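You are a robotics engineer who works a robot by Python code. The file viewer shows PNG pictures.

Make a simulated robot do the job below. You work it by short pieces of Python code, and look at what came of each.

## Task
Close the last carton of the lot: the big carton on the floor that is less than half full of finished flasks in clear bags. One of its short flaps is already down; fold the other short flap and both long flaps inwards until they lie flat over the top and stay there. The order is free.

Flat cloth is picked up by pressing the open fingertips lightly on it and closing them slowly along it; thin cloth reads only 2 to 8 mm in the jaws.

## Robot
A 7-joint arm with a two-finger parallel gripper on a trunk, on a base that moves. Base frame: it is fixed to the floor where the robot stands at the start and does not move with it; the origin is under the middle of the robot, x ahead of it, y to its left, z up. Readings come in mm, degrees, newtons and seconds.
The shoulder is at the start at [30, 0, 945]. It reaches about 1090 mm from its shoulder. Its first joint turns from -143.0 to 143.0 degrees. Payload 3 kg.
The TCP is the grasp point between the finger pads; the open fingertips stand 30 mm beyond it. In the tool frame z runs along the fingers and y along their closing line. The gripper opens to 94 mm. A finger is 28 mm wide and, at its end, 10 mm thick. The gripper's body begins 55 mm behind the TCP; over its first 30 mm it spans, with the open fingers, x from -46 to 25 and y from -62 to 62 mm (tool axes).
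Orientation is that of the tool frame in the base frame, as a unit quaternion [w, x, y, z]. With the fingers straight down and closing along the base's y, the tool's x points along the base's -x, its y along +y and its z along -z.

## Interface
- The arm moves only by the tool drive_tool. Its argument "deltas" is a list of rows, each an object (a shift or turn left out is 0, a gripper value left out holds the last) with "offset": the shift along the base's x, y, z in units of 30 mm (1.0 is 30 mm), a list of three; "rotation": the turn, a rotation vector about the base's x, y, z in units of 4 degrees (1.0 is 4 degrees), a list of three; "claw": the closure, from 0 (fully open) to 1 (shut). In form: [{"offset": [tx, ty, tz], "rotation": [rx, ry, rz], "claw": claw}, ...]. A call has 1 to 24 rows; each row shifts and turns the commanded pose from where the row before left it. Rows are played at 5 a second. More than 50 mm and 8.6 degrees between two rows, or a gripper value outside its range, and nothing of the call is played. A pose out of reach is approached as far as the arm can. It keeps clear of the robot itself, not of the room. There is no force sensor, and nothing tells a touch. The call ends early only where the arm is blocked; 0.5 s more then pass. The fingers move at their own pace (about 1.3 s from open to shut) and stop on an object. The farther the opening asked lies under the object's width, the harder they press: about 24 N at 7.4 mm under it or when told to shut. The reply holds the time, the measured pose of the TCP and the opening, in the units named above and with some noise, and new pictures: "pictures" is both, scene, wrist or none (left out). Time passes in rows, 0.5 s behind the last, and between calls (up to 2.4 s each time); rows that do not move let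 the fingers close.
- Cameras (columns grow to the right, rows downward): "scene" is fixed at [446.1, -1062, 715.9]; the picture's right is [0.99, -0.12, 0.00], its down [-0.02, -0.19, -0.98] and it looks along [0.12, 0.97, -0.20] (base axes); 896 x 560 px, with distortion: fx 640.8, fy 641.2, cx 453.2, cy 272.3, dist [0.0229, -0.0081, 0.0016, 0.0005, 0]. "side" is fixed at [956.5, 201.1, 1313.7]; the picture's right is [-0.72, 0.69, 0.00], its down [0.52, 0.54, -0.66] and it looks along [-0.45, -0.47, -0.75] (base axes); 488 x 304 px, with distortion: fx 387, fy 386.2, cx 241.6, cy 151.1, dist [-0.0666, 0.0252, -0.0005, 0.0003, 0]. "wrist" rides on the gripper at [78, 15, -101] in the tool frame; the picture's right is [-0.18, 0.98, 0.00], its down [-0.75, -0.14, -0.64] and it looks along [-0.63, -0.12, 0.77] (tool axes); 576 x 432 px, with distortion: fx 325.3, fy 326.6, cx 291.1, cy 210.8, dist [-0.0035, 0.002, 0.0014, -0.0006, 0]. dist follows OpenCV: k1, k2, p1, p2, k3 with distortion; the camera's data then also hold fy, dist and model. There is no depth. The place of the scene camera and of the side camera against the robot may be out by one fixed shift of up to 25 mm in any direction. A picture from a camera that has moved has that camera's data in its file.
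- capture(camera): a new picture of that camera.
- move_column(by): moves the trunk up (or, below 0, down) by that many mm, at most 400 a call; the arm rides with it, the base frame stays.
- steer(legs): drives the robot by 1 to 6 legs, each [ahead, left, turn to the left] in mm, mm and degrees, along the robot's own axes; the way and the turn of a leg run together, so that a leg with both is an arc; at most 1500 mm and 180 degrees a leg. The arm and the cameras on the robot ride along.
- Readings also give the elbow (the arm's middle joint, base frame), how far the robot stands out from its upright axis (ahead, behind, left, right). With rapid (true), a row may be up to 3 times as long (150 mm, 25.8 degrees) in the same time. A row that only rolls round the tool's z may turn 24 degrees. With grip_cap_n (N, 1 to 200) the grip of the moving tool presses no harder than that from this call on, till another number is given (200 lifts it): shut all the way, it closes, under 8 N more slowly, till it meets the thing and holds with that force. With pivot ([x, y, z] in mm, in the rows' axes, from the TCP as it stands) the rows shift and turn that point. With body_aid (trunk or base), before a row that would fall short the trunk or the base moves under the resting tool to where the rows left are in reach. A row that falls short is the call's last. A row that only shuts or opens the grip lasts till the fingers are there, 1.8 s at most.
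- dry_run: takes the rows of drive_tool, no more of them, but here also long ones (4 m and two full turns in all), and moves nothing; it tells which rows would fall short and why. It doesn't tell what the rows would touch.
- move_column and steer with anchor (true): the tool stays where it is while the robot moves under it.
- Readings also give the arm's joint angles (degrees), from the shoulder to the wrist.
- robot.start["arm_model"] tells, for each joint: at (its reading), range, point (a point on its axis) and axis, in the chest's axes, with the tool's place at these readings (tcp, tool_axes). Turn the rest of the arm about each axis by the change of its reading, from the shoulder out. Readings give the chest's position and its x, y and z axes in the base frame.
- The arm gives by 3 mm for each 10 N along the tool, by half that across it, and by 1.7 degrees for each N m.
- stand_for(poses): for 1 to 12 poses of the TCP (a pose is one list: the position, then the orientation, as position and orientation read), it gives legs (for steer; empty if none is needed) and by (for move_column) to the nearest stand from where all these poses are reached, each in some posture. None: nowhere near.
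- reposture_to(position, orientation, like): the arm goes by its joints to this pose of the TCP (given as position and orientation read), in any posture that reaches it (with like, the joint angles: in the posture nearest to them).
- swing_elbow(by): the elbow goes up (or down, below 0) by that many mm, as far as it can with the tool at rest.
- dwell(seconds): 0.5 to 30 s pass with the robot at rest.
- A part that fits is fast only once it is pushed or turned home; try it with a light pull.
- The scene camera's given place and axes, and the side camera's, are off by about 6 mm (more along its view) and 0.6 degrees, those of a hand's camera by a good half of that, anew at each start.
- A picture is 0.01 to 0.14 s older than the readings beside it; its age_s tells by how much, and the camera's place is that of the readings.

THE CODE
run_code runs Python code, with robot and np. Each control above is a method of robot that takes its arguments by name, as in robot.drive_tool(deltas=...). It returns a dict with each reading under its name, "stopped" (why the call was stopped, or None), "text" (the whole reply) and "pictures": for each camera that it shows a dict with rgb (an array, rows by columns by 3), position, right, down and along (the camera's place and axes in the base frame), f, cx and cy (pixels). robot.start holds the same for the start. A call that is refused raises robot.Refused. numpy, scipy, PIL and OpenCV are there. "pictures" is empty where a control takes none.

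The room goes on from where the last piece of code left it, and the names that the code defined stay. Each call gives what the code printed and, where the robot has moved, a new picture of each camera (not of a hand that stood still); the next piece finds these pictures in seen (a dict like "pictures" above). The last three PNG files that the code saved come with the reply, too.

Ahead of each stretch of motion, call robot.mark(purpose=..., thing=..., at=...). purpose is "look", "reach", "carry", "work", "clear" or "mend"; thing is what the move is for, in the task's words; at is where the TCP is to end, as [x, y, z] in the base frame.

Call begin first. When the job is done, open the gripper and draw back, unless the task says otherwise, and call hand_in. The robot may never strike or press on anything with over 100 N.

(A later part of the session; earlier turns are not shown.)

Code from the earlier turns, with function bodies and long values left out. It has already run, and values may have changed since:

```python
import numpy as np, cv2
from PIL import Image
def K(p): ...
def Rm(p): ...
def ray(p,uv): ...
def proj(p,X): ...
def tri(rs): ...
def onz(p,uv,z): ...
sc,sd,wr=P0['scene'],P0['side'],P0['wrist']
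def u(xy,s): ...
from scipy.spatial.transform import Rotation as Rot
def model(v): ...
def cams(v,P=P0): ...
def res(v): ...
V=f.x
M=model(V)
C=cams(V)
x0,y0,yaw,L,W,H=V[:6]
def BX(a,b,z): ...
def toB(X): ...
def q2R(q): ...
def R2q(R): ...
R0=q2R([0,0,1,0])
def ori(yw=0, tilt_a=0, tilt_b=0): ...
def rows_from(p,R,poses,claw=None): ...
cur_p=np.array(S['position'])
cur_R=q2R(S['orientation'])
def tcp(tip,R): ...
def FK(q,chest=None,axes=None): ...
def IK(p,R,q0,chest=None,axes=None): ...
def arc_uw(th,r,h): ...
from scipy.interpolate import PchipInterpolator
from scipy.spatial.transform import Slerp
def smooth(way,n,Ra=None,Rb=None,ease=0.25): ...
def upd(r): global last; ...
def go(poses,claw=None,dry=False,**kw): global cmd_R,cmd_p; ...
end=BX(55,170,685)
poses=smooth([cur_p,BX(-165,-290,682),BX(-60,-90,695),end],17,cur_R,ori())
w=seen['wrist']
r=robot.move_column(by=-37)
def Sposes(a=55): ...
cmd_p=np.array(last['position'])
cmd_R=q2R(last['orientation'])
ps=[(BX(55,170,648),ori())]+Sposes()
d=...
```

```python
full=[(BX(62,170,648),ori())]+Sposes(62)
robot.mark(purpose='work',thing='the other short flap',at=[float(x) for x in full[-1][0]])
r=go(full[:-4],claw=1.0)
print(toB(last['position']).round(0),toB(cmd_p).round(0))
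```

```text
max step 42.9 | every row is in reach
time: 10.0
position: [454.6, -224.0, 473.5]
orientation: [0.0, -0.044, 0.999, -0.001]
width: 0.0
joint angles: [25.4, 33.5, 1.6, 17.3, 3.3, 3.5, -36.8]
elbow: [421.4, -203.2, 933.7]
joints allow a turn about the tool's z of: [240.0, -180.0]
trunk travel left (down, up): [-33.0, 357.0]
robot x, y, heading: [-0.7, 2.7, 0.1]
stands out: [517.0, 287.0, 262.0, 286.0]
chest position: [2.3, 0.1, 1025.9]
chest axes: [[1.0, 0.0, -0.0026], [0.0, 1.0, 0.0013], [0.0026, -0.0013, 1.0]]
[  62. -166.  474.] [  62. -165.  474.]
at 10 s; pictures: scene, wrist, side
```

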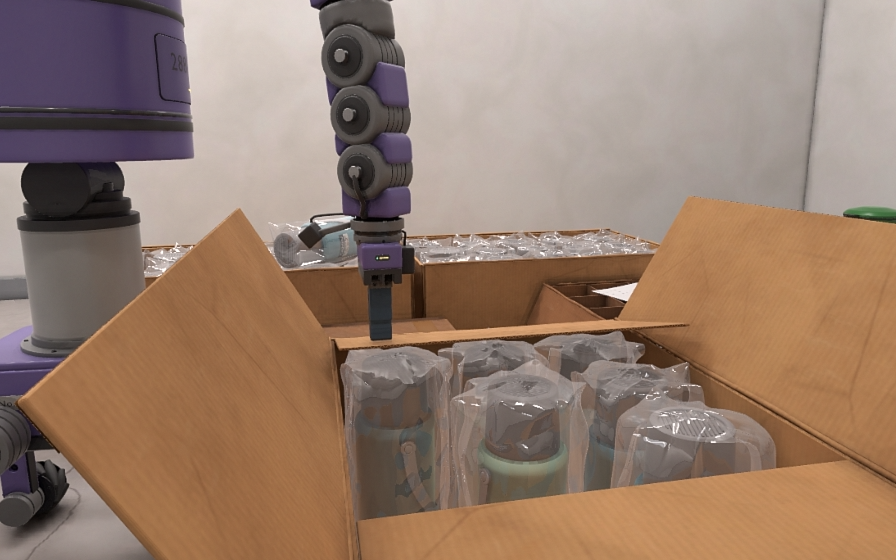

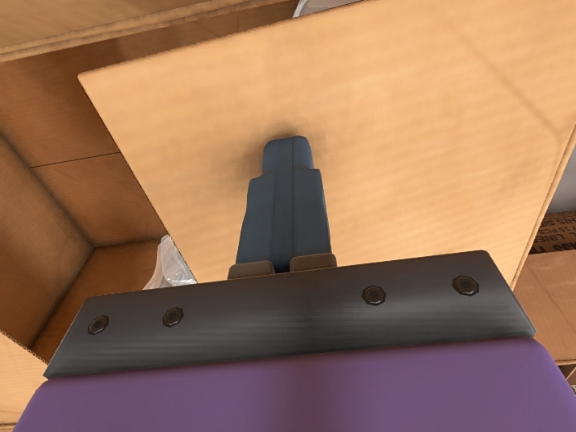

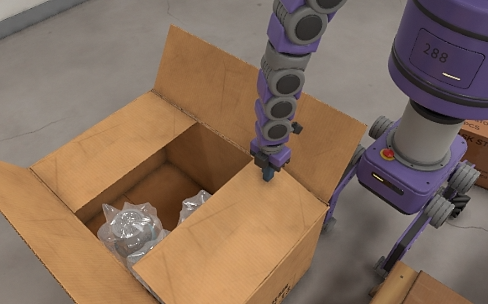

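```python
def ang(name,cam,uv,P=None):
    # flap angle from one picture of a tip corner
    best=[]
    idx={'A':8,'B':9,'S':10}[name[0]]
    for t in np.arange(-40,120,.1):
        v=V.copy();v[idx]=t;best.append((np.linalg.norm(proj(cam,model(v)[name])[0]-uv),t))
    e,t=min(best);return round(t,1),round(e,1)
print(ang('S1',C['scene'],(689,324)),ang('S0',C['scene'],(338,347)),ang('S1',C['side'],(132,266)))
r=go([(BX(62,-168,455),ori()),(BX(62,-170,439),ori()),(BX(62,-170,428),ori()),(BX(62,-170,421),ori())],claw=1.0)
print(toB(last['position']).round(1))
```

```text
(np.float64(75.7), np.float64(2.2)) (np.float64(75.4), np.float64(2.0)) (np.float64(77.3), np.float64(0.1))
max step 18.8 | every row is in reach
time: 11.1
position: [455.1, -229.4, 427.3]
orientation: [0.0, -0.044, 0.999, -0.001]
width: 0.0
joint angles: [26.3, 36.6, 1.2, 14.0, 3.4, 4.7, -37.0]
elbow: [406.9, -204.2, 882.3]
joints allow a turn about the tool's z of: [230.0, -160.0]
trunk travel left (down, up): [-33.0, 357.0]
robot x, y, heading: [-0.6, 2.7, 0.1]
stands out: [518.0, 287.0, 262.0, 292.0]
chest position: [1.4, -0.3, 1026.9]
chest axes: [[1.0, 0.0, -0.0018], [0.0, 1.0, 0.0009], [0.0018, -0.0009, 1.0]]
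[  61.8 -171.1  427.3]
at 11 s; pictures: scene, wrist, side
```

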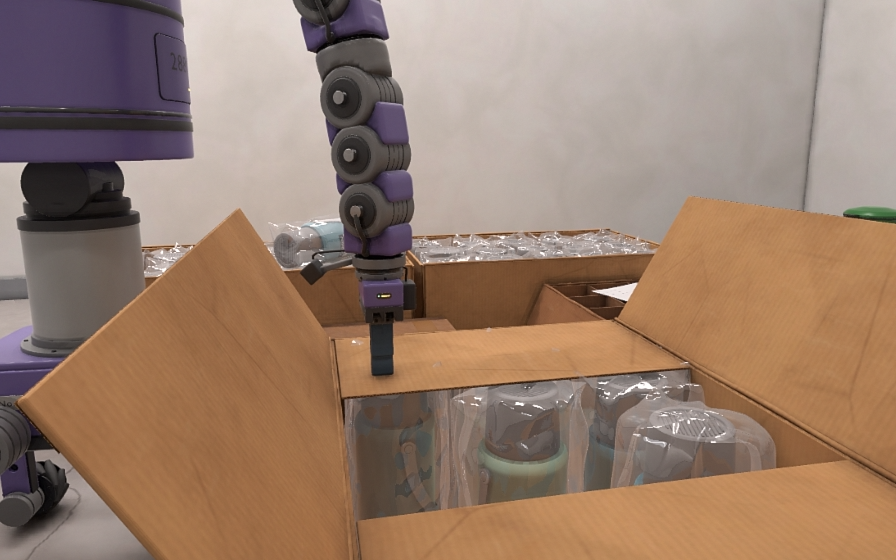

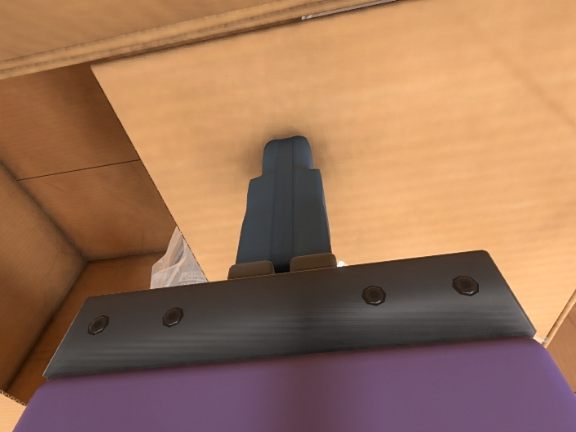

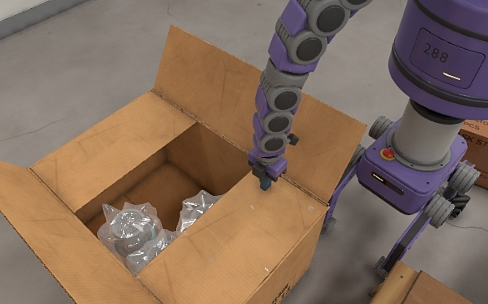

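```python
print(ang('S1',C['scene'],(690,366)),ang('S0',C['scene'],(343,398)))
robot.mark(purpose='clear',thing='the other short flap',at=[float(x) for x in BX(62,-185,540)])
r=go([(BX(62,-170,435),ori()),(BX(62,-171,465),ori()),(BX(62,-176,505),ori()),(BX(62,-185,540),ori())],claw=1.0)
```

```text
(np.float64(89.5), np.float64(1.5)) (np.float64(90.4), np.float64(0.9))
max step 40.3 | every row is in reach
time: 12.5
position: [456.7, -244.4, 540.9]
orientation: [0.001, -0.044, 0.999, -0.001]
width: 0.0
joint angles: [26.2, 29.8, 3.0, 19.8, -0.1, 3.8, -37.1]
elbow: [422.9, -222.1, 1002.8]
joints allow a turn about the tool's z of: [240.0, -170.0]
trunk travel left (down, up): [-33.0, 357.0]
robot x, y, heading: [-0.7, 2.7, 0.1]
stands out: [519.0, 287.0, 262.0, 307.0]
chest position: [3.8, -3.6, 1025.5]
chest axes: [[1.0, 0.0, -0.0026], [0.0, 1.0, 0.0014], [0.0026, -0.0014, 1.0]]
at 12 s; pictures: scene, wrist, side
```

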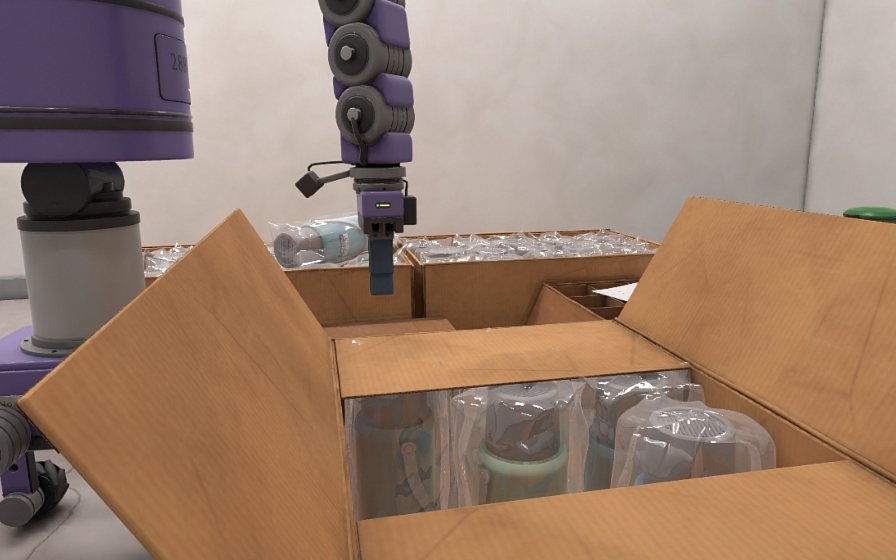

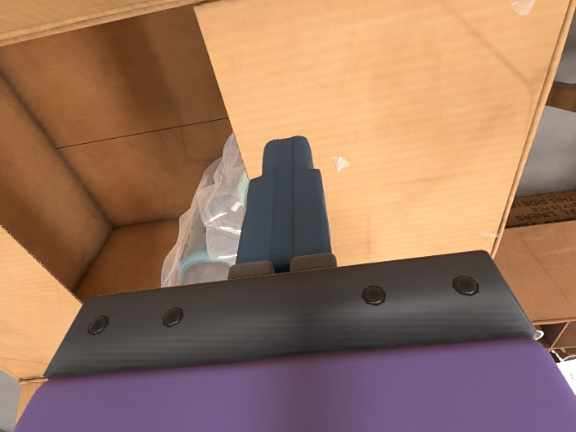

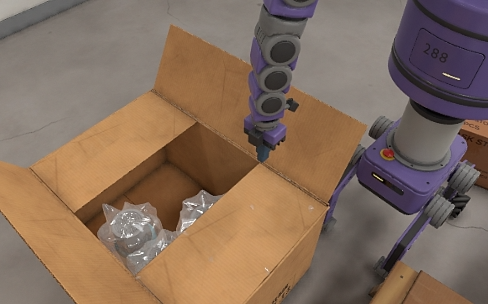

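```python
tgt=np.array([468.,-410,700])
ps=smooth([cmd_p,(460,-290,630),tgt],7,cmd_R,R0)
robot.mark(purpose='reach',thing='the far long flap',at=[float(x) for x in BX(655,-640,700)])
r=go(ps,claw=1.0)
def leg_to(pose,goal):
    x,y,h=pose;X,Y,Hh=goal;th=np.radians(Hh-h);c,s=np.cos(np.radians(h)),np.sin(np.radians(h))
    d=np.array([c*(X-x)+s*(Y-y),-s*(X-x)+c*(Y-y)])
    A=np.eye(2) if abs(th)<1e-6 else np.array([[np.sin(th),-(1-np.cos(th))],[1-np.cos(th),np.sin(th)]])/th
    v=np.linalg.solve(A,d);return [float(v[0]),float(v[1]),float(Hh-h)]
g1=BX(-425,-1000,0)
leg=leg_to(last['robot x, y, heading'],(g1[0],g1[1],yaw));print(g1,leg)
if r is not None and not r['stopped']:
    r=robot.steer(legs=[leg]);upd(r)
```

```text
max step 42.2 | every row is in reach
time: 14.3
position: [468.2, -408.9, 700.6]
orientation: [-0.001, 0.0, 1.0, 0.004]
width: 0.0
joint angles: [32.9, 25.1, 8.5, 15.7, -5.9, 13.8, -45.1]
elbow: [372.3, -317.9, 1123.2]
joints allow a turn about the tool's z of: [230.0, -130.0]
trunk travel left (down, up): [-33.0, 357.0]
robot x, y, heading: [-0.7, 2.7, 0.1]
stands out: [535.0, 287.0, 262.0, 478.0]
chest position: [2.7, -3.2, 1026.6]
chest axes: [[1.0, 0.0, -0.0023], [0.0, 1.0, 0.0023], [0.0023, -0.0023, 1.0]]
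[   42.19777578 -1097.45222377     0.        ] [-5.961350843152051, -1101.3058276346433, 4.88623451638745]
time: 20.0
position: [541.3, -1461.7, 700.9]
orientation: [0.0, -0.043, 0.999, 0.003]
width: 0.0
joint angles: [32.9, 25.1, 8.4, 15.8, -6.2, 13.7, -44.6]
elbow: [437.2, -1373.7, 1124.1]
trunk travel left (down, up): [-33.0, 357.0]
robot x, y, heading: [41.4, -1092.6, 4.6]
stands out: [536.0, 290.0, 259.0, 476.0]
chest position: [41.3, -1096.0, 1024.9]
chest axes: [[0.9966, 0.0827, -0.0024], [-0.0827, 0.9966, 0.0028], [0.0026, -0.0026, 1.0]]
at 20 s; pictures: scene, wrist, side
```

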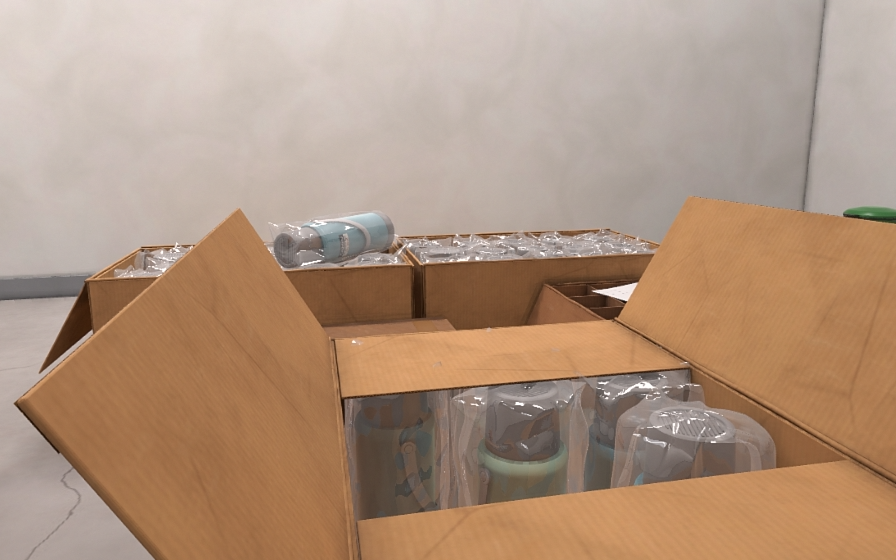

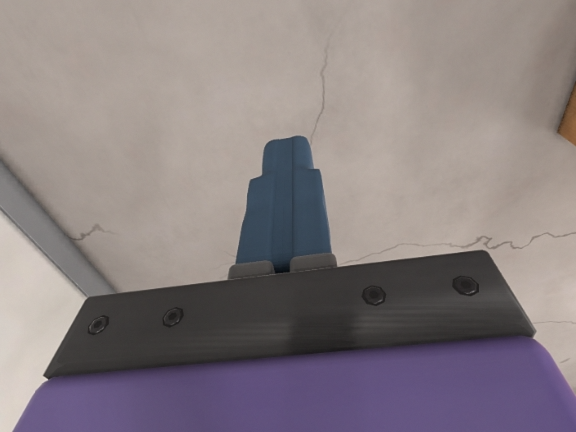

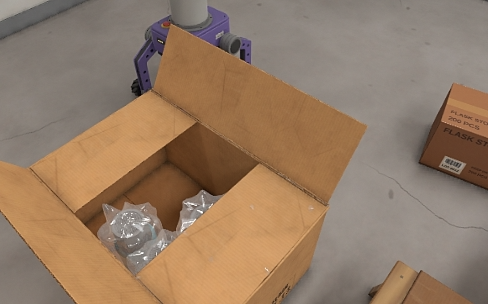

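```python
pose=last['robot x, y, heading']
g2=BX(243,-1115,0)
leg=leg_to(pose,(g2[0],g2[1],yaw+90));print(g2,leg)
def sim(pose,leg,s):
    x,y,h=pose;th=np.radians(leg[2])*s;v=np.array(leg[:2])*s
    A=np.eye(2) if abs(th)<1e-6 else np.array([[np.sin(th),-(1-np.cos(th))],[1-np.cos(th),np.sin(th)]])/th
    d=A@v;c,sn=np.cos(np.radians(h)),np.sin(np.radians(h))
    return x+c*d[0]-sn*d[1],y+sn*d[0]+c*d[1],h+leg[2]*s
outl=[(300,y) for y in np.linspace(-262,262,30)]+[(x,262) for x in np.linspace(-290,300,30)]
cl=[]
for s in np.linspace(0,1,11):
    x,y,h=sim(pose,leg,s);c,sn=np.cos(np.radians(h)),np.sin(np.radians(h))
    B=np.array([toB([x+c*p-sn*q,y+sn*p+c*q,0]) for p,q in outl])
    d=np.hypot(np.maximum(0,np.maximum(-B[:,0],B[:,0]-W)),np.maximum(0,np.maximum(B[:,1],-L-B[:,1]))).min();cl.append(d)
    print(round(s,1),round(d),np.round([x+c*468+sn*410,y+sn*468-c*410]))
if min(cl)>45:
    r=robot.steer(legs=[leg]);upd(r);print(toB(last['position']).round(0),toB(list(last['robot x, y, heading'][:2])+[0]).round(0))
```

```text
[  717.6651886 -1153.9568626     0.       ] [433.2512257013567, -618.2256970485821, 90.38623451638746]
0.0 124 [  541. -1464.]
0.1 119 [  645. -1435.]
0.2 113 [  744. -1390.]
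0.3 106 [  835. -1330.]
0.4 99 [  915. -1256.]
0.5 92 [  982. -1171.]
0.6 85 [ 1035. -1077.]
0.7 78 [1073. -975.]
0.8 72 [1094. -868.]
0.9 66 [1098. -760.]
1.0 60 [1085. -652.]
time: 24.3
position: [1101.4, -669.9, 701.3]
orientation: [0.003, 0.729, -0.684, -0.001]
width: 0.0
joint angles: [32.9, 25.0, 8.4, 15.9, -6.3, 13.7, -44.6]
elbow: [1014.5, -773.2, 1125.3]
trunk travel left (down, up): [-33.0, 357.0]
robot x, y, heading: [723.0, -1163.0, 93.4]
stands out: [536.0, 285.0, 260.0, 476.0]
chest position: [724.6, -1162.9, 1025.5]
chest axes: [[-0.0636, 0.998, -0.0024], [-0.998, -0.0635, 0.003], [0.0028, 0.0026, 1.0]]
cut short: leg 1
[ 667. -666.  701.] [  248. -1124.     0.]
at 24 s; pictures: scene, wrist, side
```

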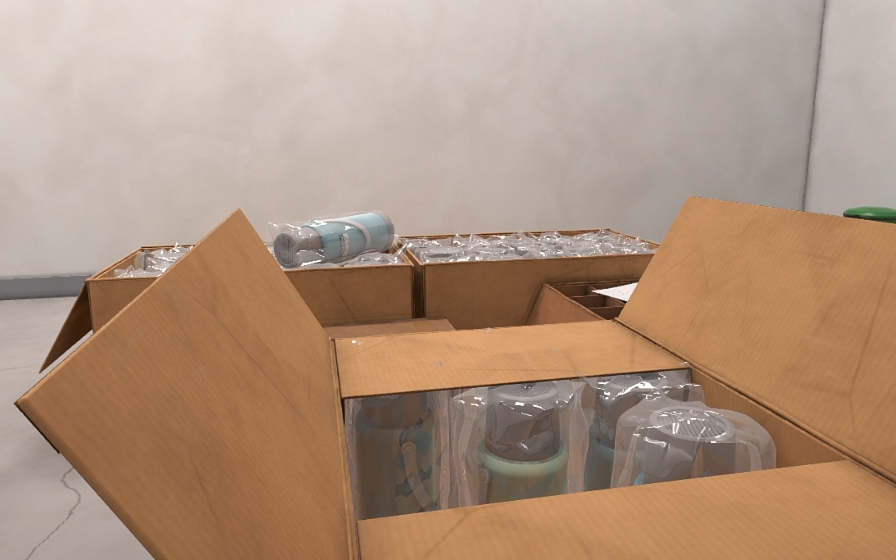

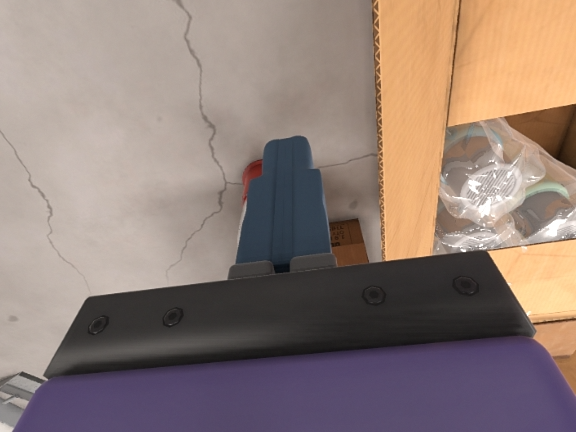

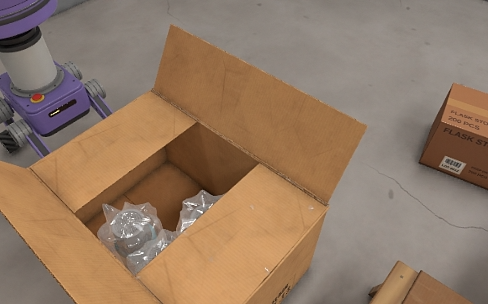

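```python
print(last['stopped'],[k for k in last])
def shift(a,b,box):
    x0_,y0_,x1,y1=box
    A=cv2.cvtColor(a[y0_:y1,x0_:x1],cv2.COLOR_RGB2GRAY).astype(np.float32);B=cv2.cvtColor(b[y0_:y1,x0_:x1],cv2.COLOR_RGB2GRAY).astype(np.float32)
    return np.round(cv2.phaseCorrelate(A,B)[0],2)
print('D edge shift',shift(sc['rgb'],seen['scene']['rgb'],(330,490,420,555)),shift(sc['rgb'],seen['scene']['rgb'],(800,430,890,500)),shift(sd['rgb'],seen['side']['rgb'],(135,75,215,135)))
w=seen['wrist']
for q in [(376,10),(378,100),(382,240)]: print('B edge',toB(onz(w,q,611)).round(0))
for q in [(460,10),(449,120),(436,240)]: print('B hinge',toB(onz(w,q,400)).round(0))
cmd_p=np.array(last['position']);cmd_R=q2R(last['orientation'])
R2=ori(90)
def Lposes(side,b,ths,r0=190):
    ps=[]
    for th in ths:
        uu,ww=arc_uw(th,r0,10)
        a=W-uu if side=='B' else uu
        ps.append((tcp(BX(a,b,H+4+ww),R2),R2))
    return ps
ths=(-29,-22,-13,-4,5,14,23,32,41,50,59,67,75,81,86,89,90.5)
bB=-655
pB=[(BX(665,-663,680),R2),(BX(659,-659,642),R2),(BX(648,bB,608),R2)]+Lposes('B',bB,ths)
print(np.round([toB(p) for p,_ in pB]))
go(pB,dry=True)
```

```text
None ['stopped', 'text', 'time', 'position', 'orientation', 'width', 'joint angles', 'elbow', 'trunk travel left (down, up)', 'robot x, y, heading', 'stands out', 'chest position', 'chest axes', 'cut short', 'pictures']
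D edge shift [-0.21  0.04] [ 0.02 -0.01] [0.06 0.29]
B edge [ 613. -709.  611.]
B edge [ 614. -662.  611.]
B edge [ 615. -541.  611.]
B hinge [ 484. -651.  400.]
B hinge [ 483. -524.  400.]
B hinge [ 483. -298.  400.]
[[ 665. -663.  680.]
 [ 659. -659.  642.]
 [ 648. -655.  608.]
 [ 625. -655.  599.]
 [ 598. -655.  610.]
 [ 562. -655.  618.]
 [ 519. -655.  621.]
 [ 482. -655.  620.]
 [ 452. -655.  615.]
 [ 424. -655.  605.]
 [ 397. -655.  592.]
 [ 373. -655.  574.]
 [ 352. -655.  553.]
 [ 334. -655.  528.]
 [ 322. -655.  505.]
 [ 313. -655.  480.]
 [ 308. -655.  460.]
 [ 306. -655.  444.]
 [ 306. -655.  434.]
 [ 306. -655.  429.]]
max step 42.9 | every row is in reach
at 24 s; pictures: scene, wrist, side
```

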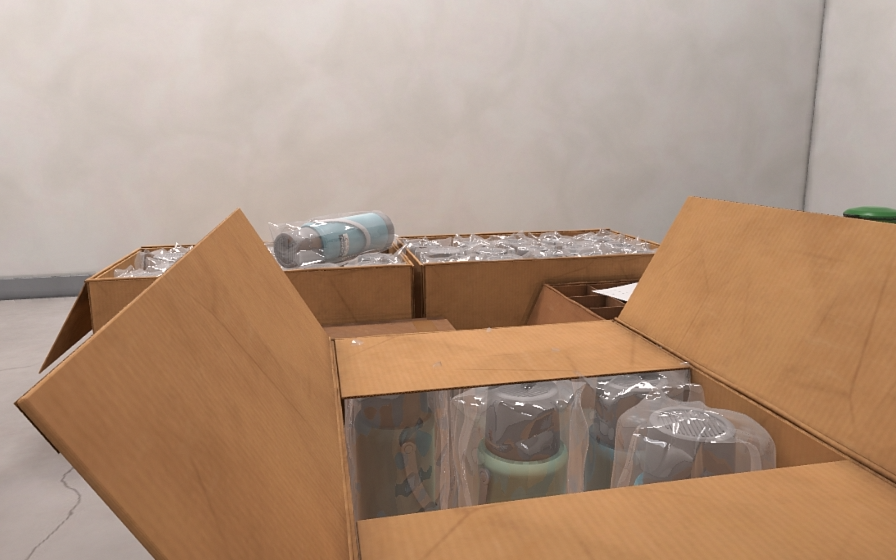

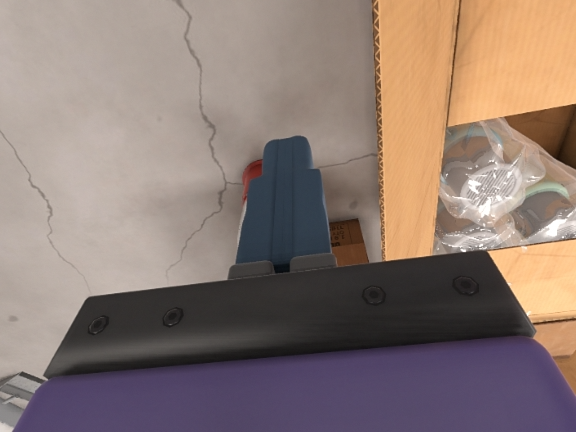

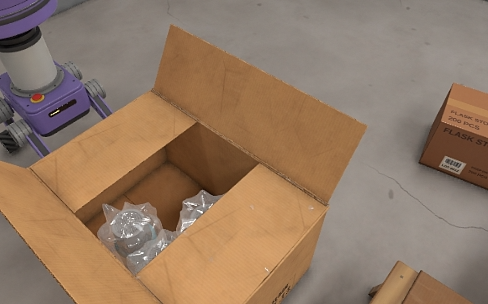

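```python
robot.mark(purpose='work',thing='the far long flap',at=[float(x) for x in pB[-1][0]])
r=go(pB,claw=1.0)
print(toB(last['position']).round(1),toB(cmd_p).round(1))
```

```text
max step 42.9 | every row is in reach
time: 28.6
position: [738.7, -692.2, 431.2]
orientation: [-0.003, 0.738, -0.675, 0.0]
width: 0.0
joint angles: [5.8, 35.5, 0.1, 17.2, -0.9, 1.4, -6.5]
elbow: [737.7, -709.9, 891.7]
joints allow a turn about the tool's z of: [230.0, -210.0]
trunk travel left (down, up): [-33.0, 357.0]
robot x, y, heading: [723.1, -1163.1, 93.4]
stands out: [520.0, 285.0, 260.0, 269.0]
chest position: [722.2, -1162.3, 1025.5]
chest axes: [[-0.0633, 0.998, -0.0024], [-0.998, -0.0633, -0.0002], [-0.0004, 0.0024, 1.0]]
[ 304.1 -656.8  431.2] [ 305.5 -655.   428.9]
at 29 s; pictures: scene, wrist, side
```

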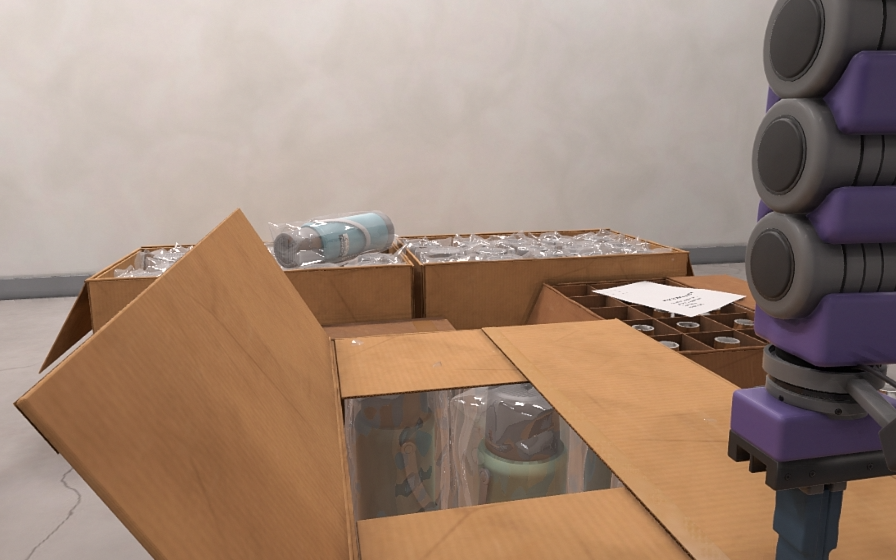

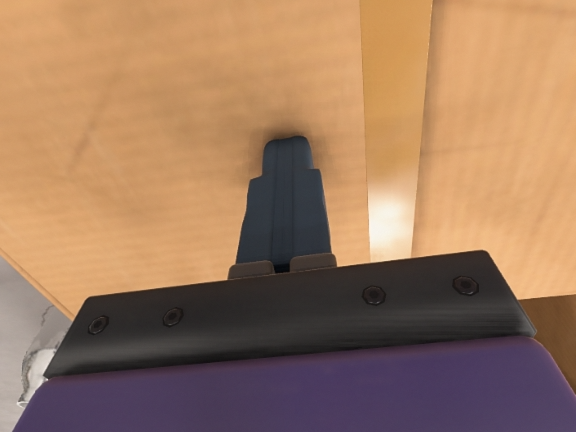

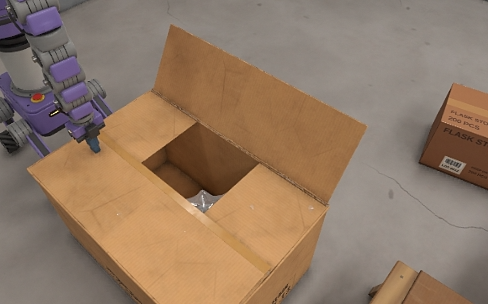

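```python
end=BX(-178,-660,682)
ps=smooth([cmd_p,BX(296,-655,480),BX(170,-656,615),BX(0,-658,685),BX(-110,-659,695),end],17,cmd_R,R2)
print(np.round([toB(p) for p,_ in ps]))
robot.mark(purpose='reach',thing='the near long flap',at=[float(x) for x in end])
r=go(ps,claw=1.0)
```

```text
[[ 304. -655.  444.]
 [ 299. -655.  469.]
 [ 288. -655.  499.]
 [ 266. -655.  533.]
 [ 236. -655.  565.]
 [ 202. -656.  593.]
 [ 169. -656.  616.]
 [ 134. -656.  636.]
 [  97. -657.  655.]
 [  57. -657.  671.]
 [  17. -658.  682.]
 [ -23. -658.  688.]
 [ -64. -659.  693.]
 [-105. -659.  695.]
 [-139. -659.  692.]
 [-163. -660.  686.]
 [-178. -660.  682.]]
max step 43.8 | every row is in reach
time: 33.2
position: [257.7, -737.7, 681.4]
orientation: [-0.003, 0.738, -0.675, 0.0]
width: 0.0
joint angles: [-24.6, 26.8, -16.5, 13.3, 6.9, 15.0, 50.8]
elbow: [376.7, -820.7, 1094.1]
joints allow a turn about the tool's z of: [130.0, -230.0]
trunk travel left (down, up): [-33.0, 357.0]
robot x, y, heading: [723.2, -1163.2, 93.4]
stands out: [520.0, 285.0, 505.0, 269.0]
chest position: [719.9, -1163.1, 1025.9]
chest axes: [[-0.0632, 0.998, -0.0024], [-0.998, -0.0632, -0.0035], [-0.0037, 0.0022, 1.0]]
at 33 s; pictures: scene, wrist, side
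```

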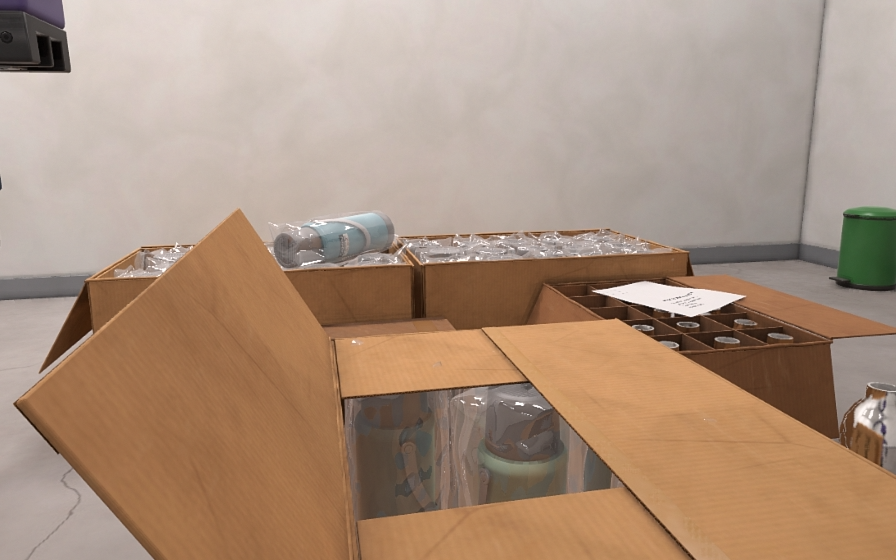

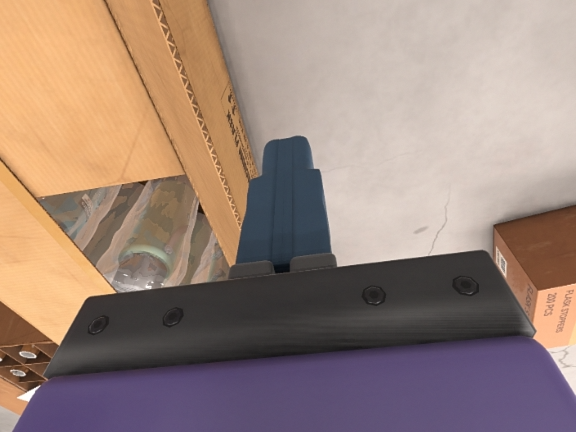

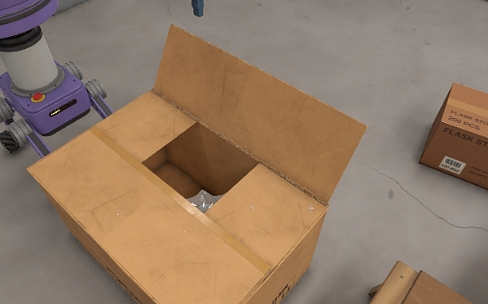

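```python
w=seen['wrist']
E=[toB(onz(w,q,610)) for q in [(157,5),(195,112),(228,195)]];print('A edge',np.round(E))
print('B free edge',toB(onz(C['scene'],(482,328),402)).round(0),toB(onz(C['scene'],(690,556),402)).round(0))
bA=-657
pA=[(BX(-177,-660,668),R2),(BX(-174,-659,638),R2),(BX(-164,bA,608),R2)]+Lposes('A',bA,ths)
robot.mark(purpose='work',thing='the near long flap',at=[float(x) for x in pA[-1][0]])
if all(-140<e[0]<-115 for e in E):
    r=go(pA,claw=1.0)
    print(toB(last['position']).round(1),toB(cmd_p).round(1))
```

```text
A edge [[-129. -728.  610.]
 [-128. -676.  610.]
 [-128. -618.  610.]]
B free edge [244. -12. 402.] [ 241. -620.  402.]
max step 42.9 | every row is in reach
time: 37.5
position: [616.4, -705.7, 430.0]
orientation: [0.001, 0.737, -0.676, 0.0]
width: 0.0
joint angles: [-10.0, 35.5, 0.0, 17.2, -0.1, 1.5, 8.7]
elbow: [623.2, -720.4, 892.8]
joints allow a turn about the tool's z of: [210.0, -230.0]
trunk travel left (down, up): [-33.0, 357.0]
robot x, y, heading: [723.1, -1163.1, 93.4]
stands out: [518.0, 285.0, 260.0, 269.0]
chest position: [720.7, -1162.3, 1025.3]
chest axes: [[-0.0632, 0.998, -0.0021], [-0.998, -0.0632, -0.001], [-0.0012, 0.002, 1.0]]
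[ 181.1 -659.6  430. ] [ 180.  -657.   428.9]
at 38 s; pictures: scene, wrist, side
```

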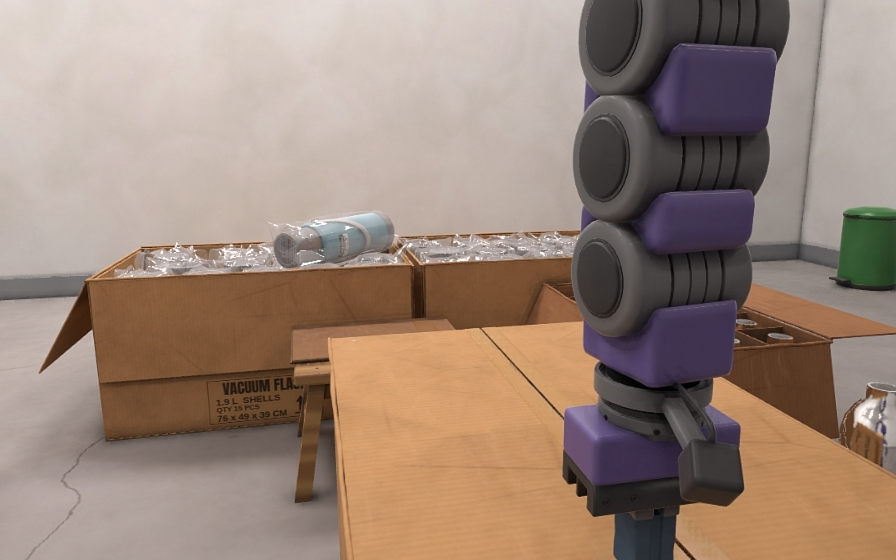

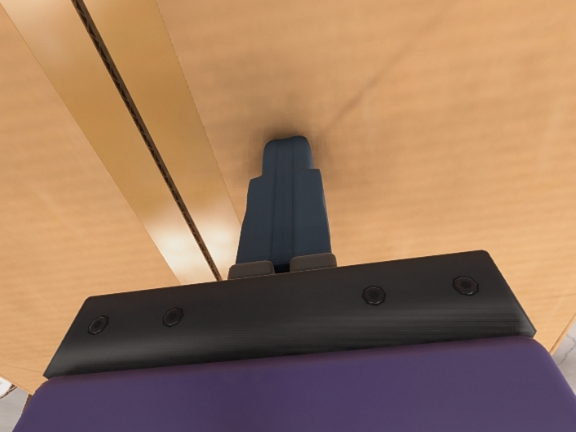

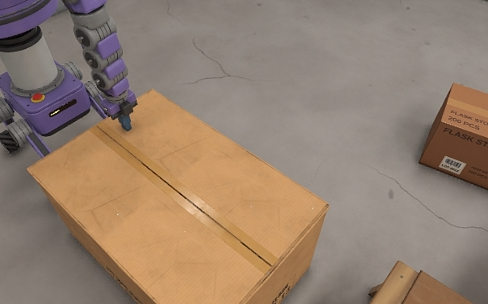

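```python
before=seen
end=BX(180,-720,660)
ps=smooth([cmd_p,BX(180,-660,480),BX(180,-685,580),end],9,cmd_R,R2)
robot.mark(purpose='clear',thing='the closed carton',at=[float(x) for x in end])
r=go(ps,claw=[1,1]+[0]*7)
```

```text
max step 31.3 | every row is in reach
time: 39.8
position: [622.1, -764.6, 659.5]
orientation: [0.0, 0.738, -0.675, -0.003]
width: 94.2
joint angles: [-11.3, 21.4, 0.1, 30.9, 0.2, -2.7, 9.3]
elbow: [618.3, -741.8, 1124.2]
joints allow a turn about the tool's z of: [270.0, -290.0]
trunk travel left (down, up): [-33.0, 357.0]
robot x, y, heading: [723.1, -1163.2, 93.4]
stands out: [498.0, 285.0, 260.0, 269.0]
chest position: [720.6, -1162.1, 1025.1]
chest axes: [[-0.0632, 0.998, -0.0024], [-0.998, -0.0632, -0.0011], [-0.0013, 0.0024, 1.0]]
at 40 s; pictures: scene, wrist, side
```

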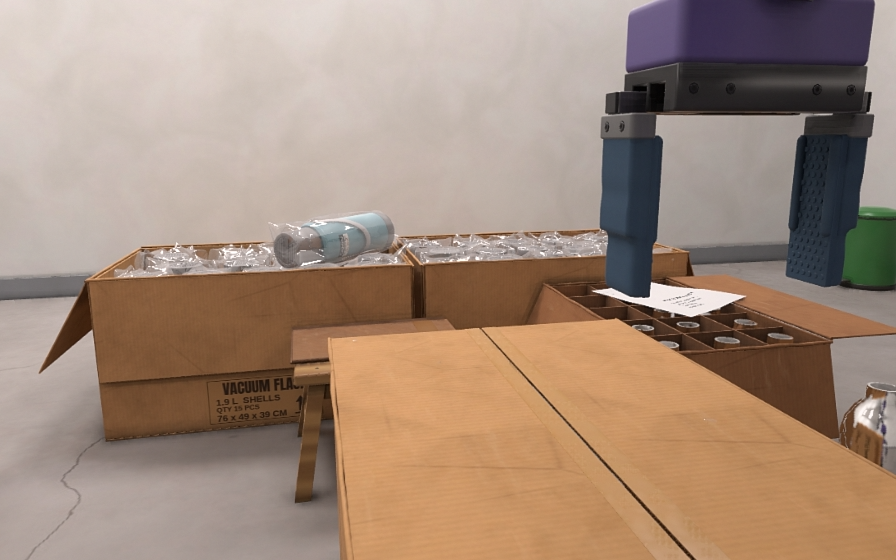

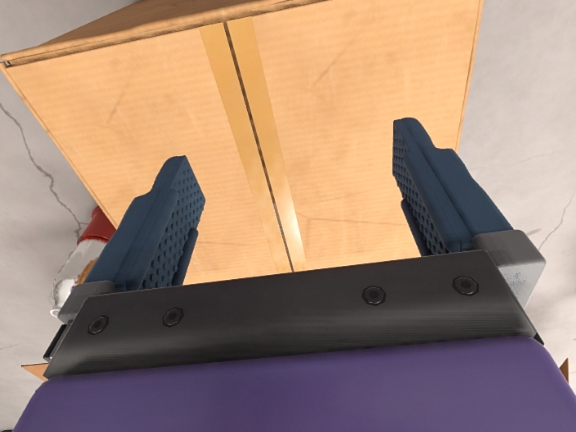

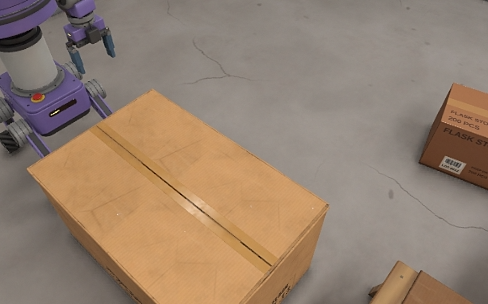

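```python
r=robot.dwell(seconds=3)
a=robot.capture(camera='scene')['pictures']['scene'];b=robot.capture(camera='side')['pictures']['side']
print('seam shift vs pressed',shift(before['scene']['rgb'],a['rgb'],(450,310,530,380)),shift(before['side']['rgb'],b['rgb'],(240,235,300,290)))
print('seam end',toB(tri([ray(C['scene'],(481,328)),ray(C['side'],(272,266))])[0]).round(0))
print('corner',toB(tri([ray(C['scene'],(329,338)),ray(C['side'],(329,204))])[0]).round(0))
Image.fromarray(a['rgb'][290:560,300:896]).resize((1490,675),Image.LANCZOS).save('end.png')
```

```text
seam shift vs pressed [0.02 0.01] [-0.06 -0.07]
seam end [244.  -4. 400.]
corner [ -4.   1. 398.]
at 43 s; pictures: scene, wrist, side, end.png
```

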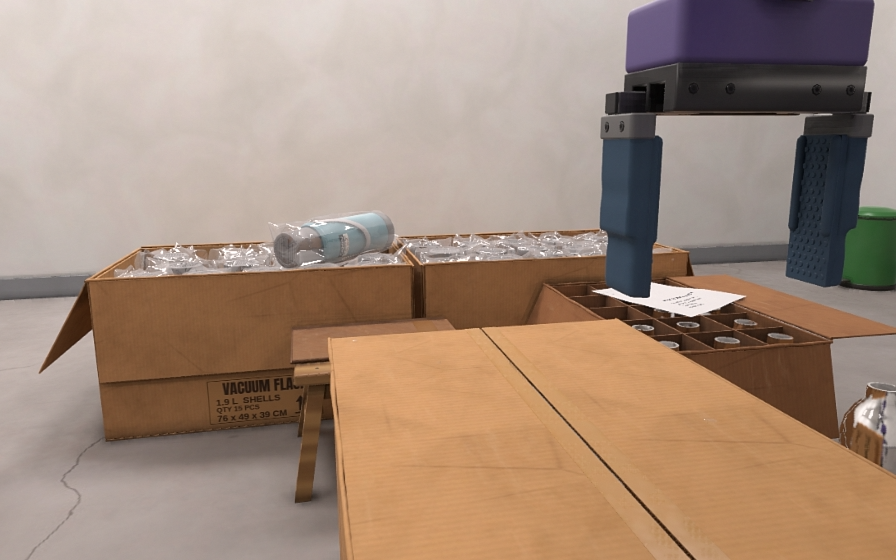

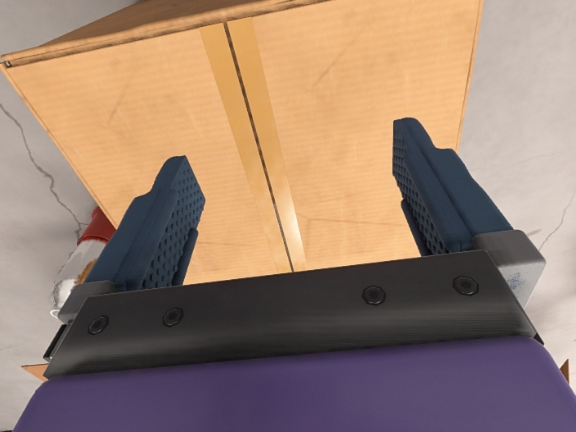

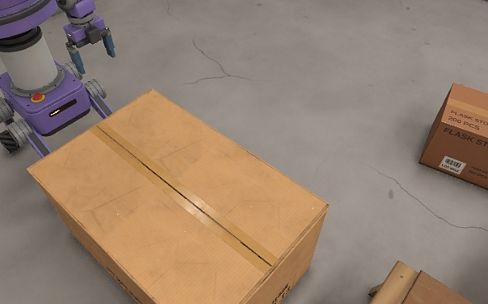

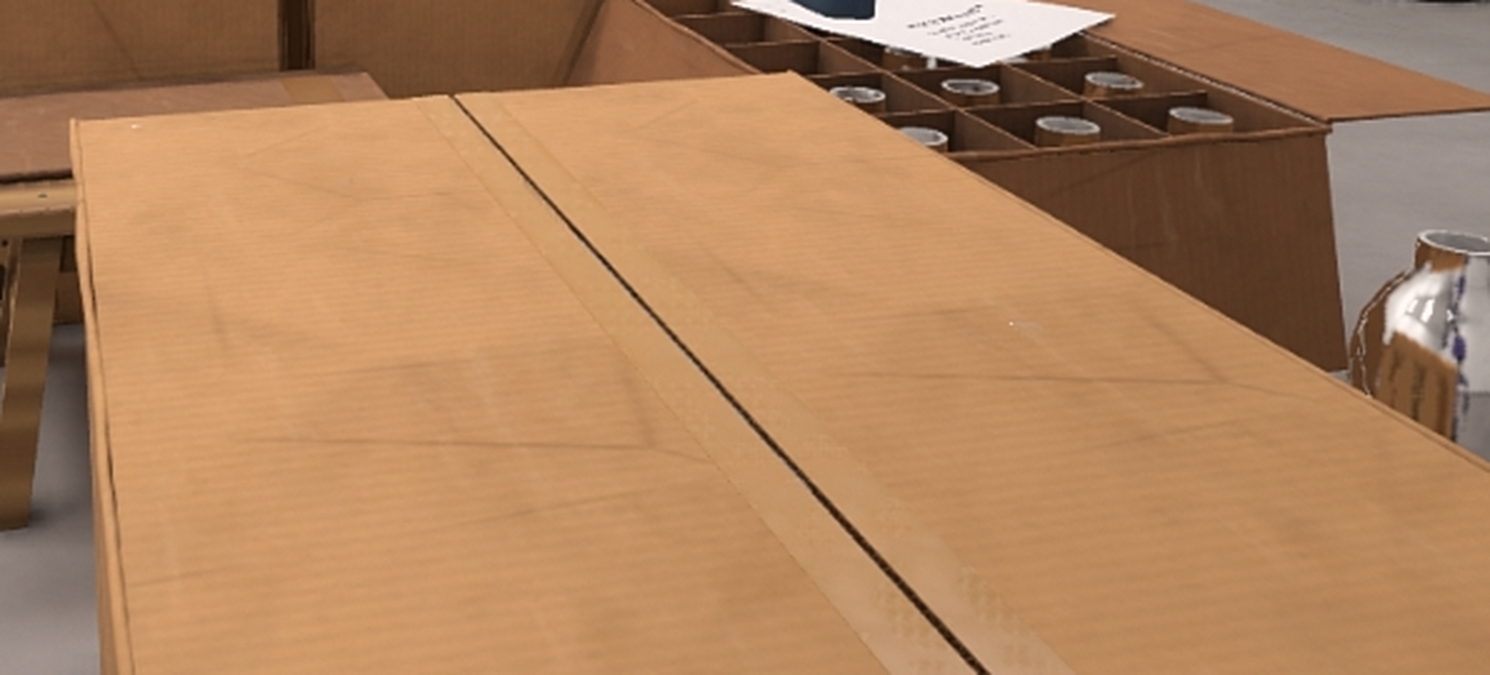

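Request:
hand_in()

```text
Handed in.
```

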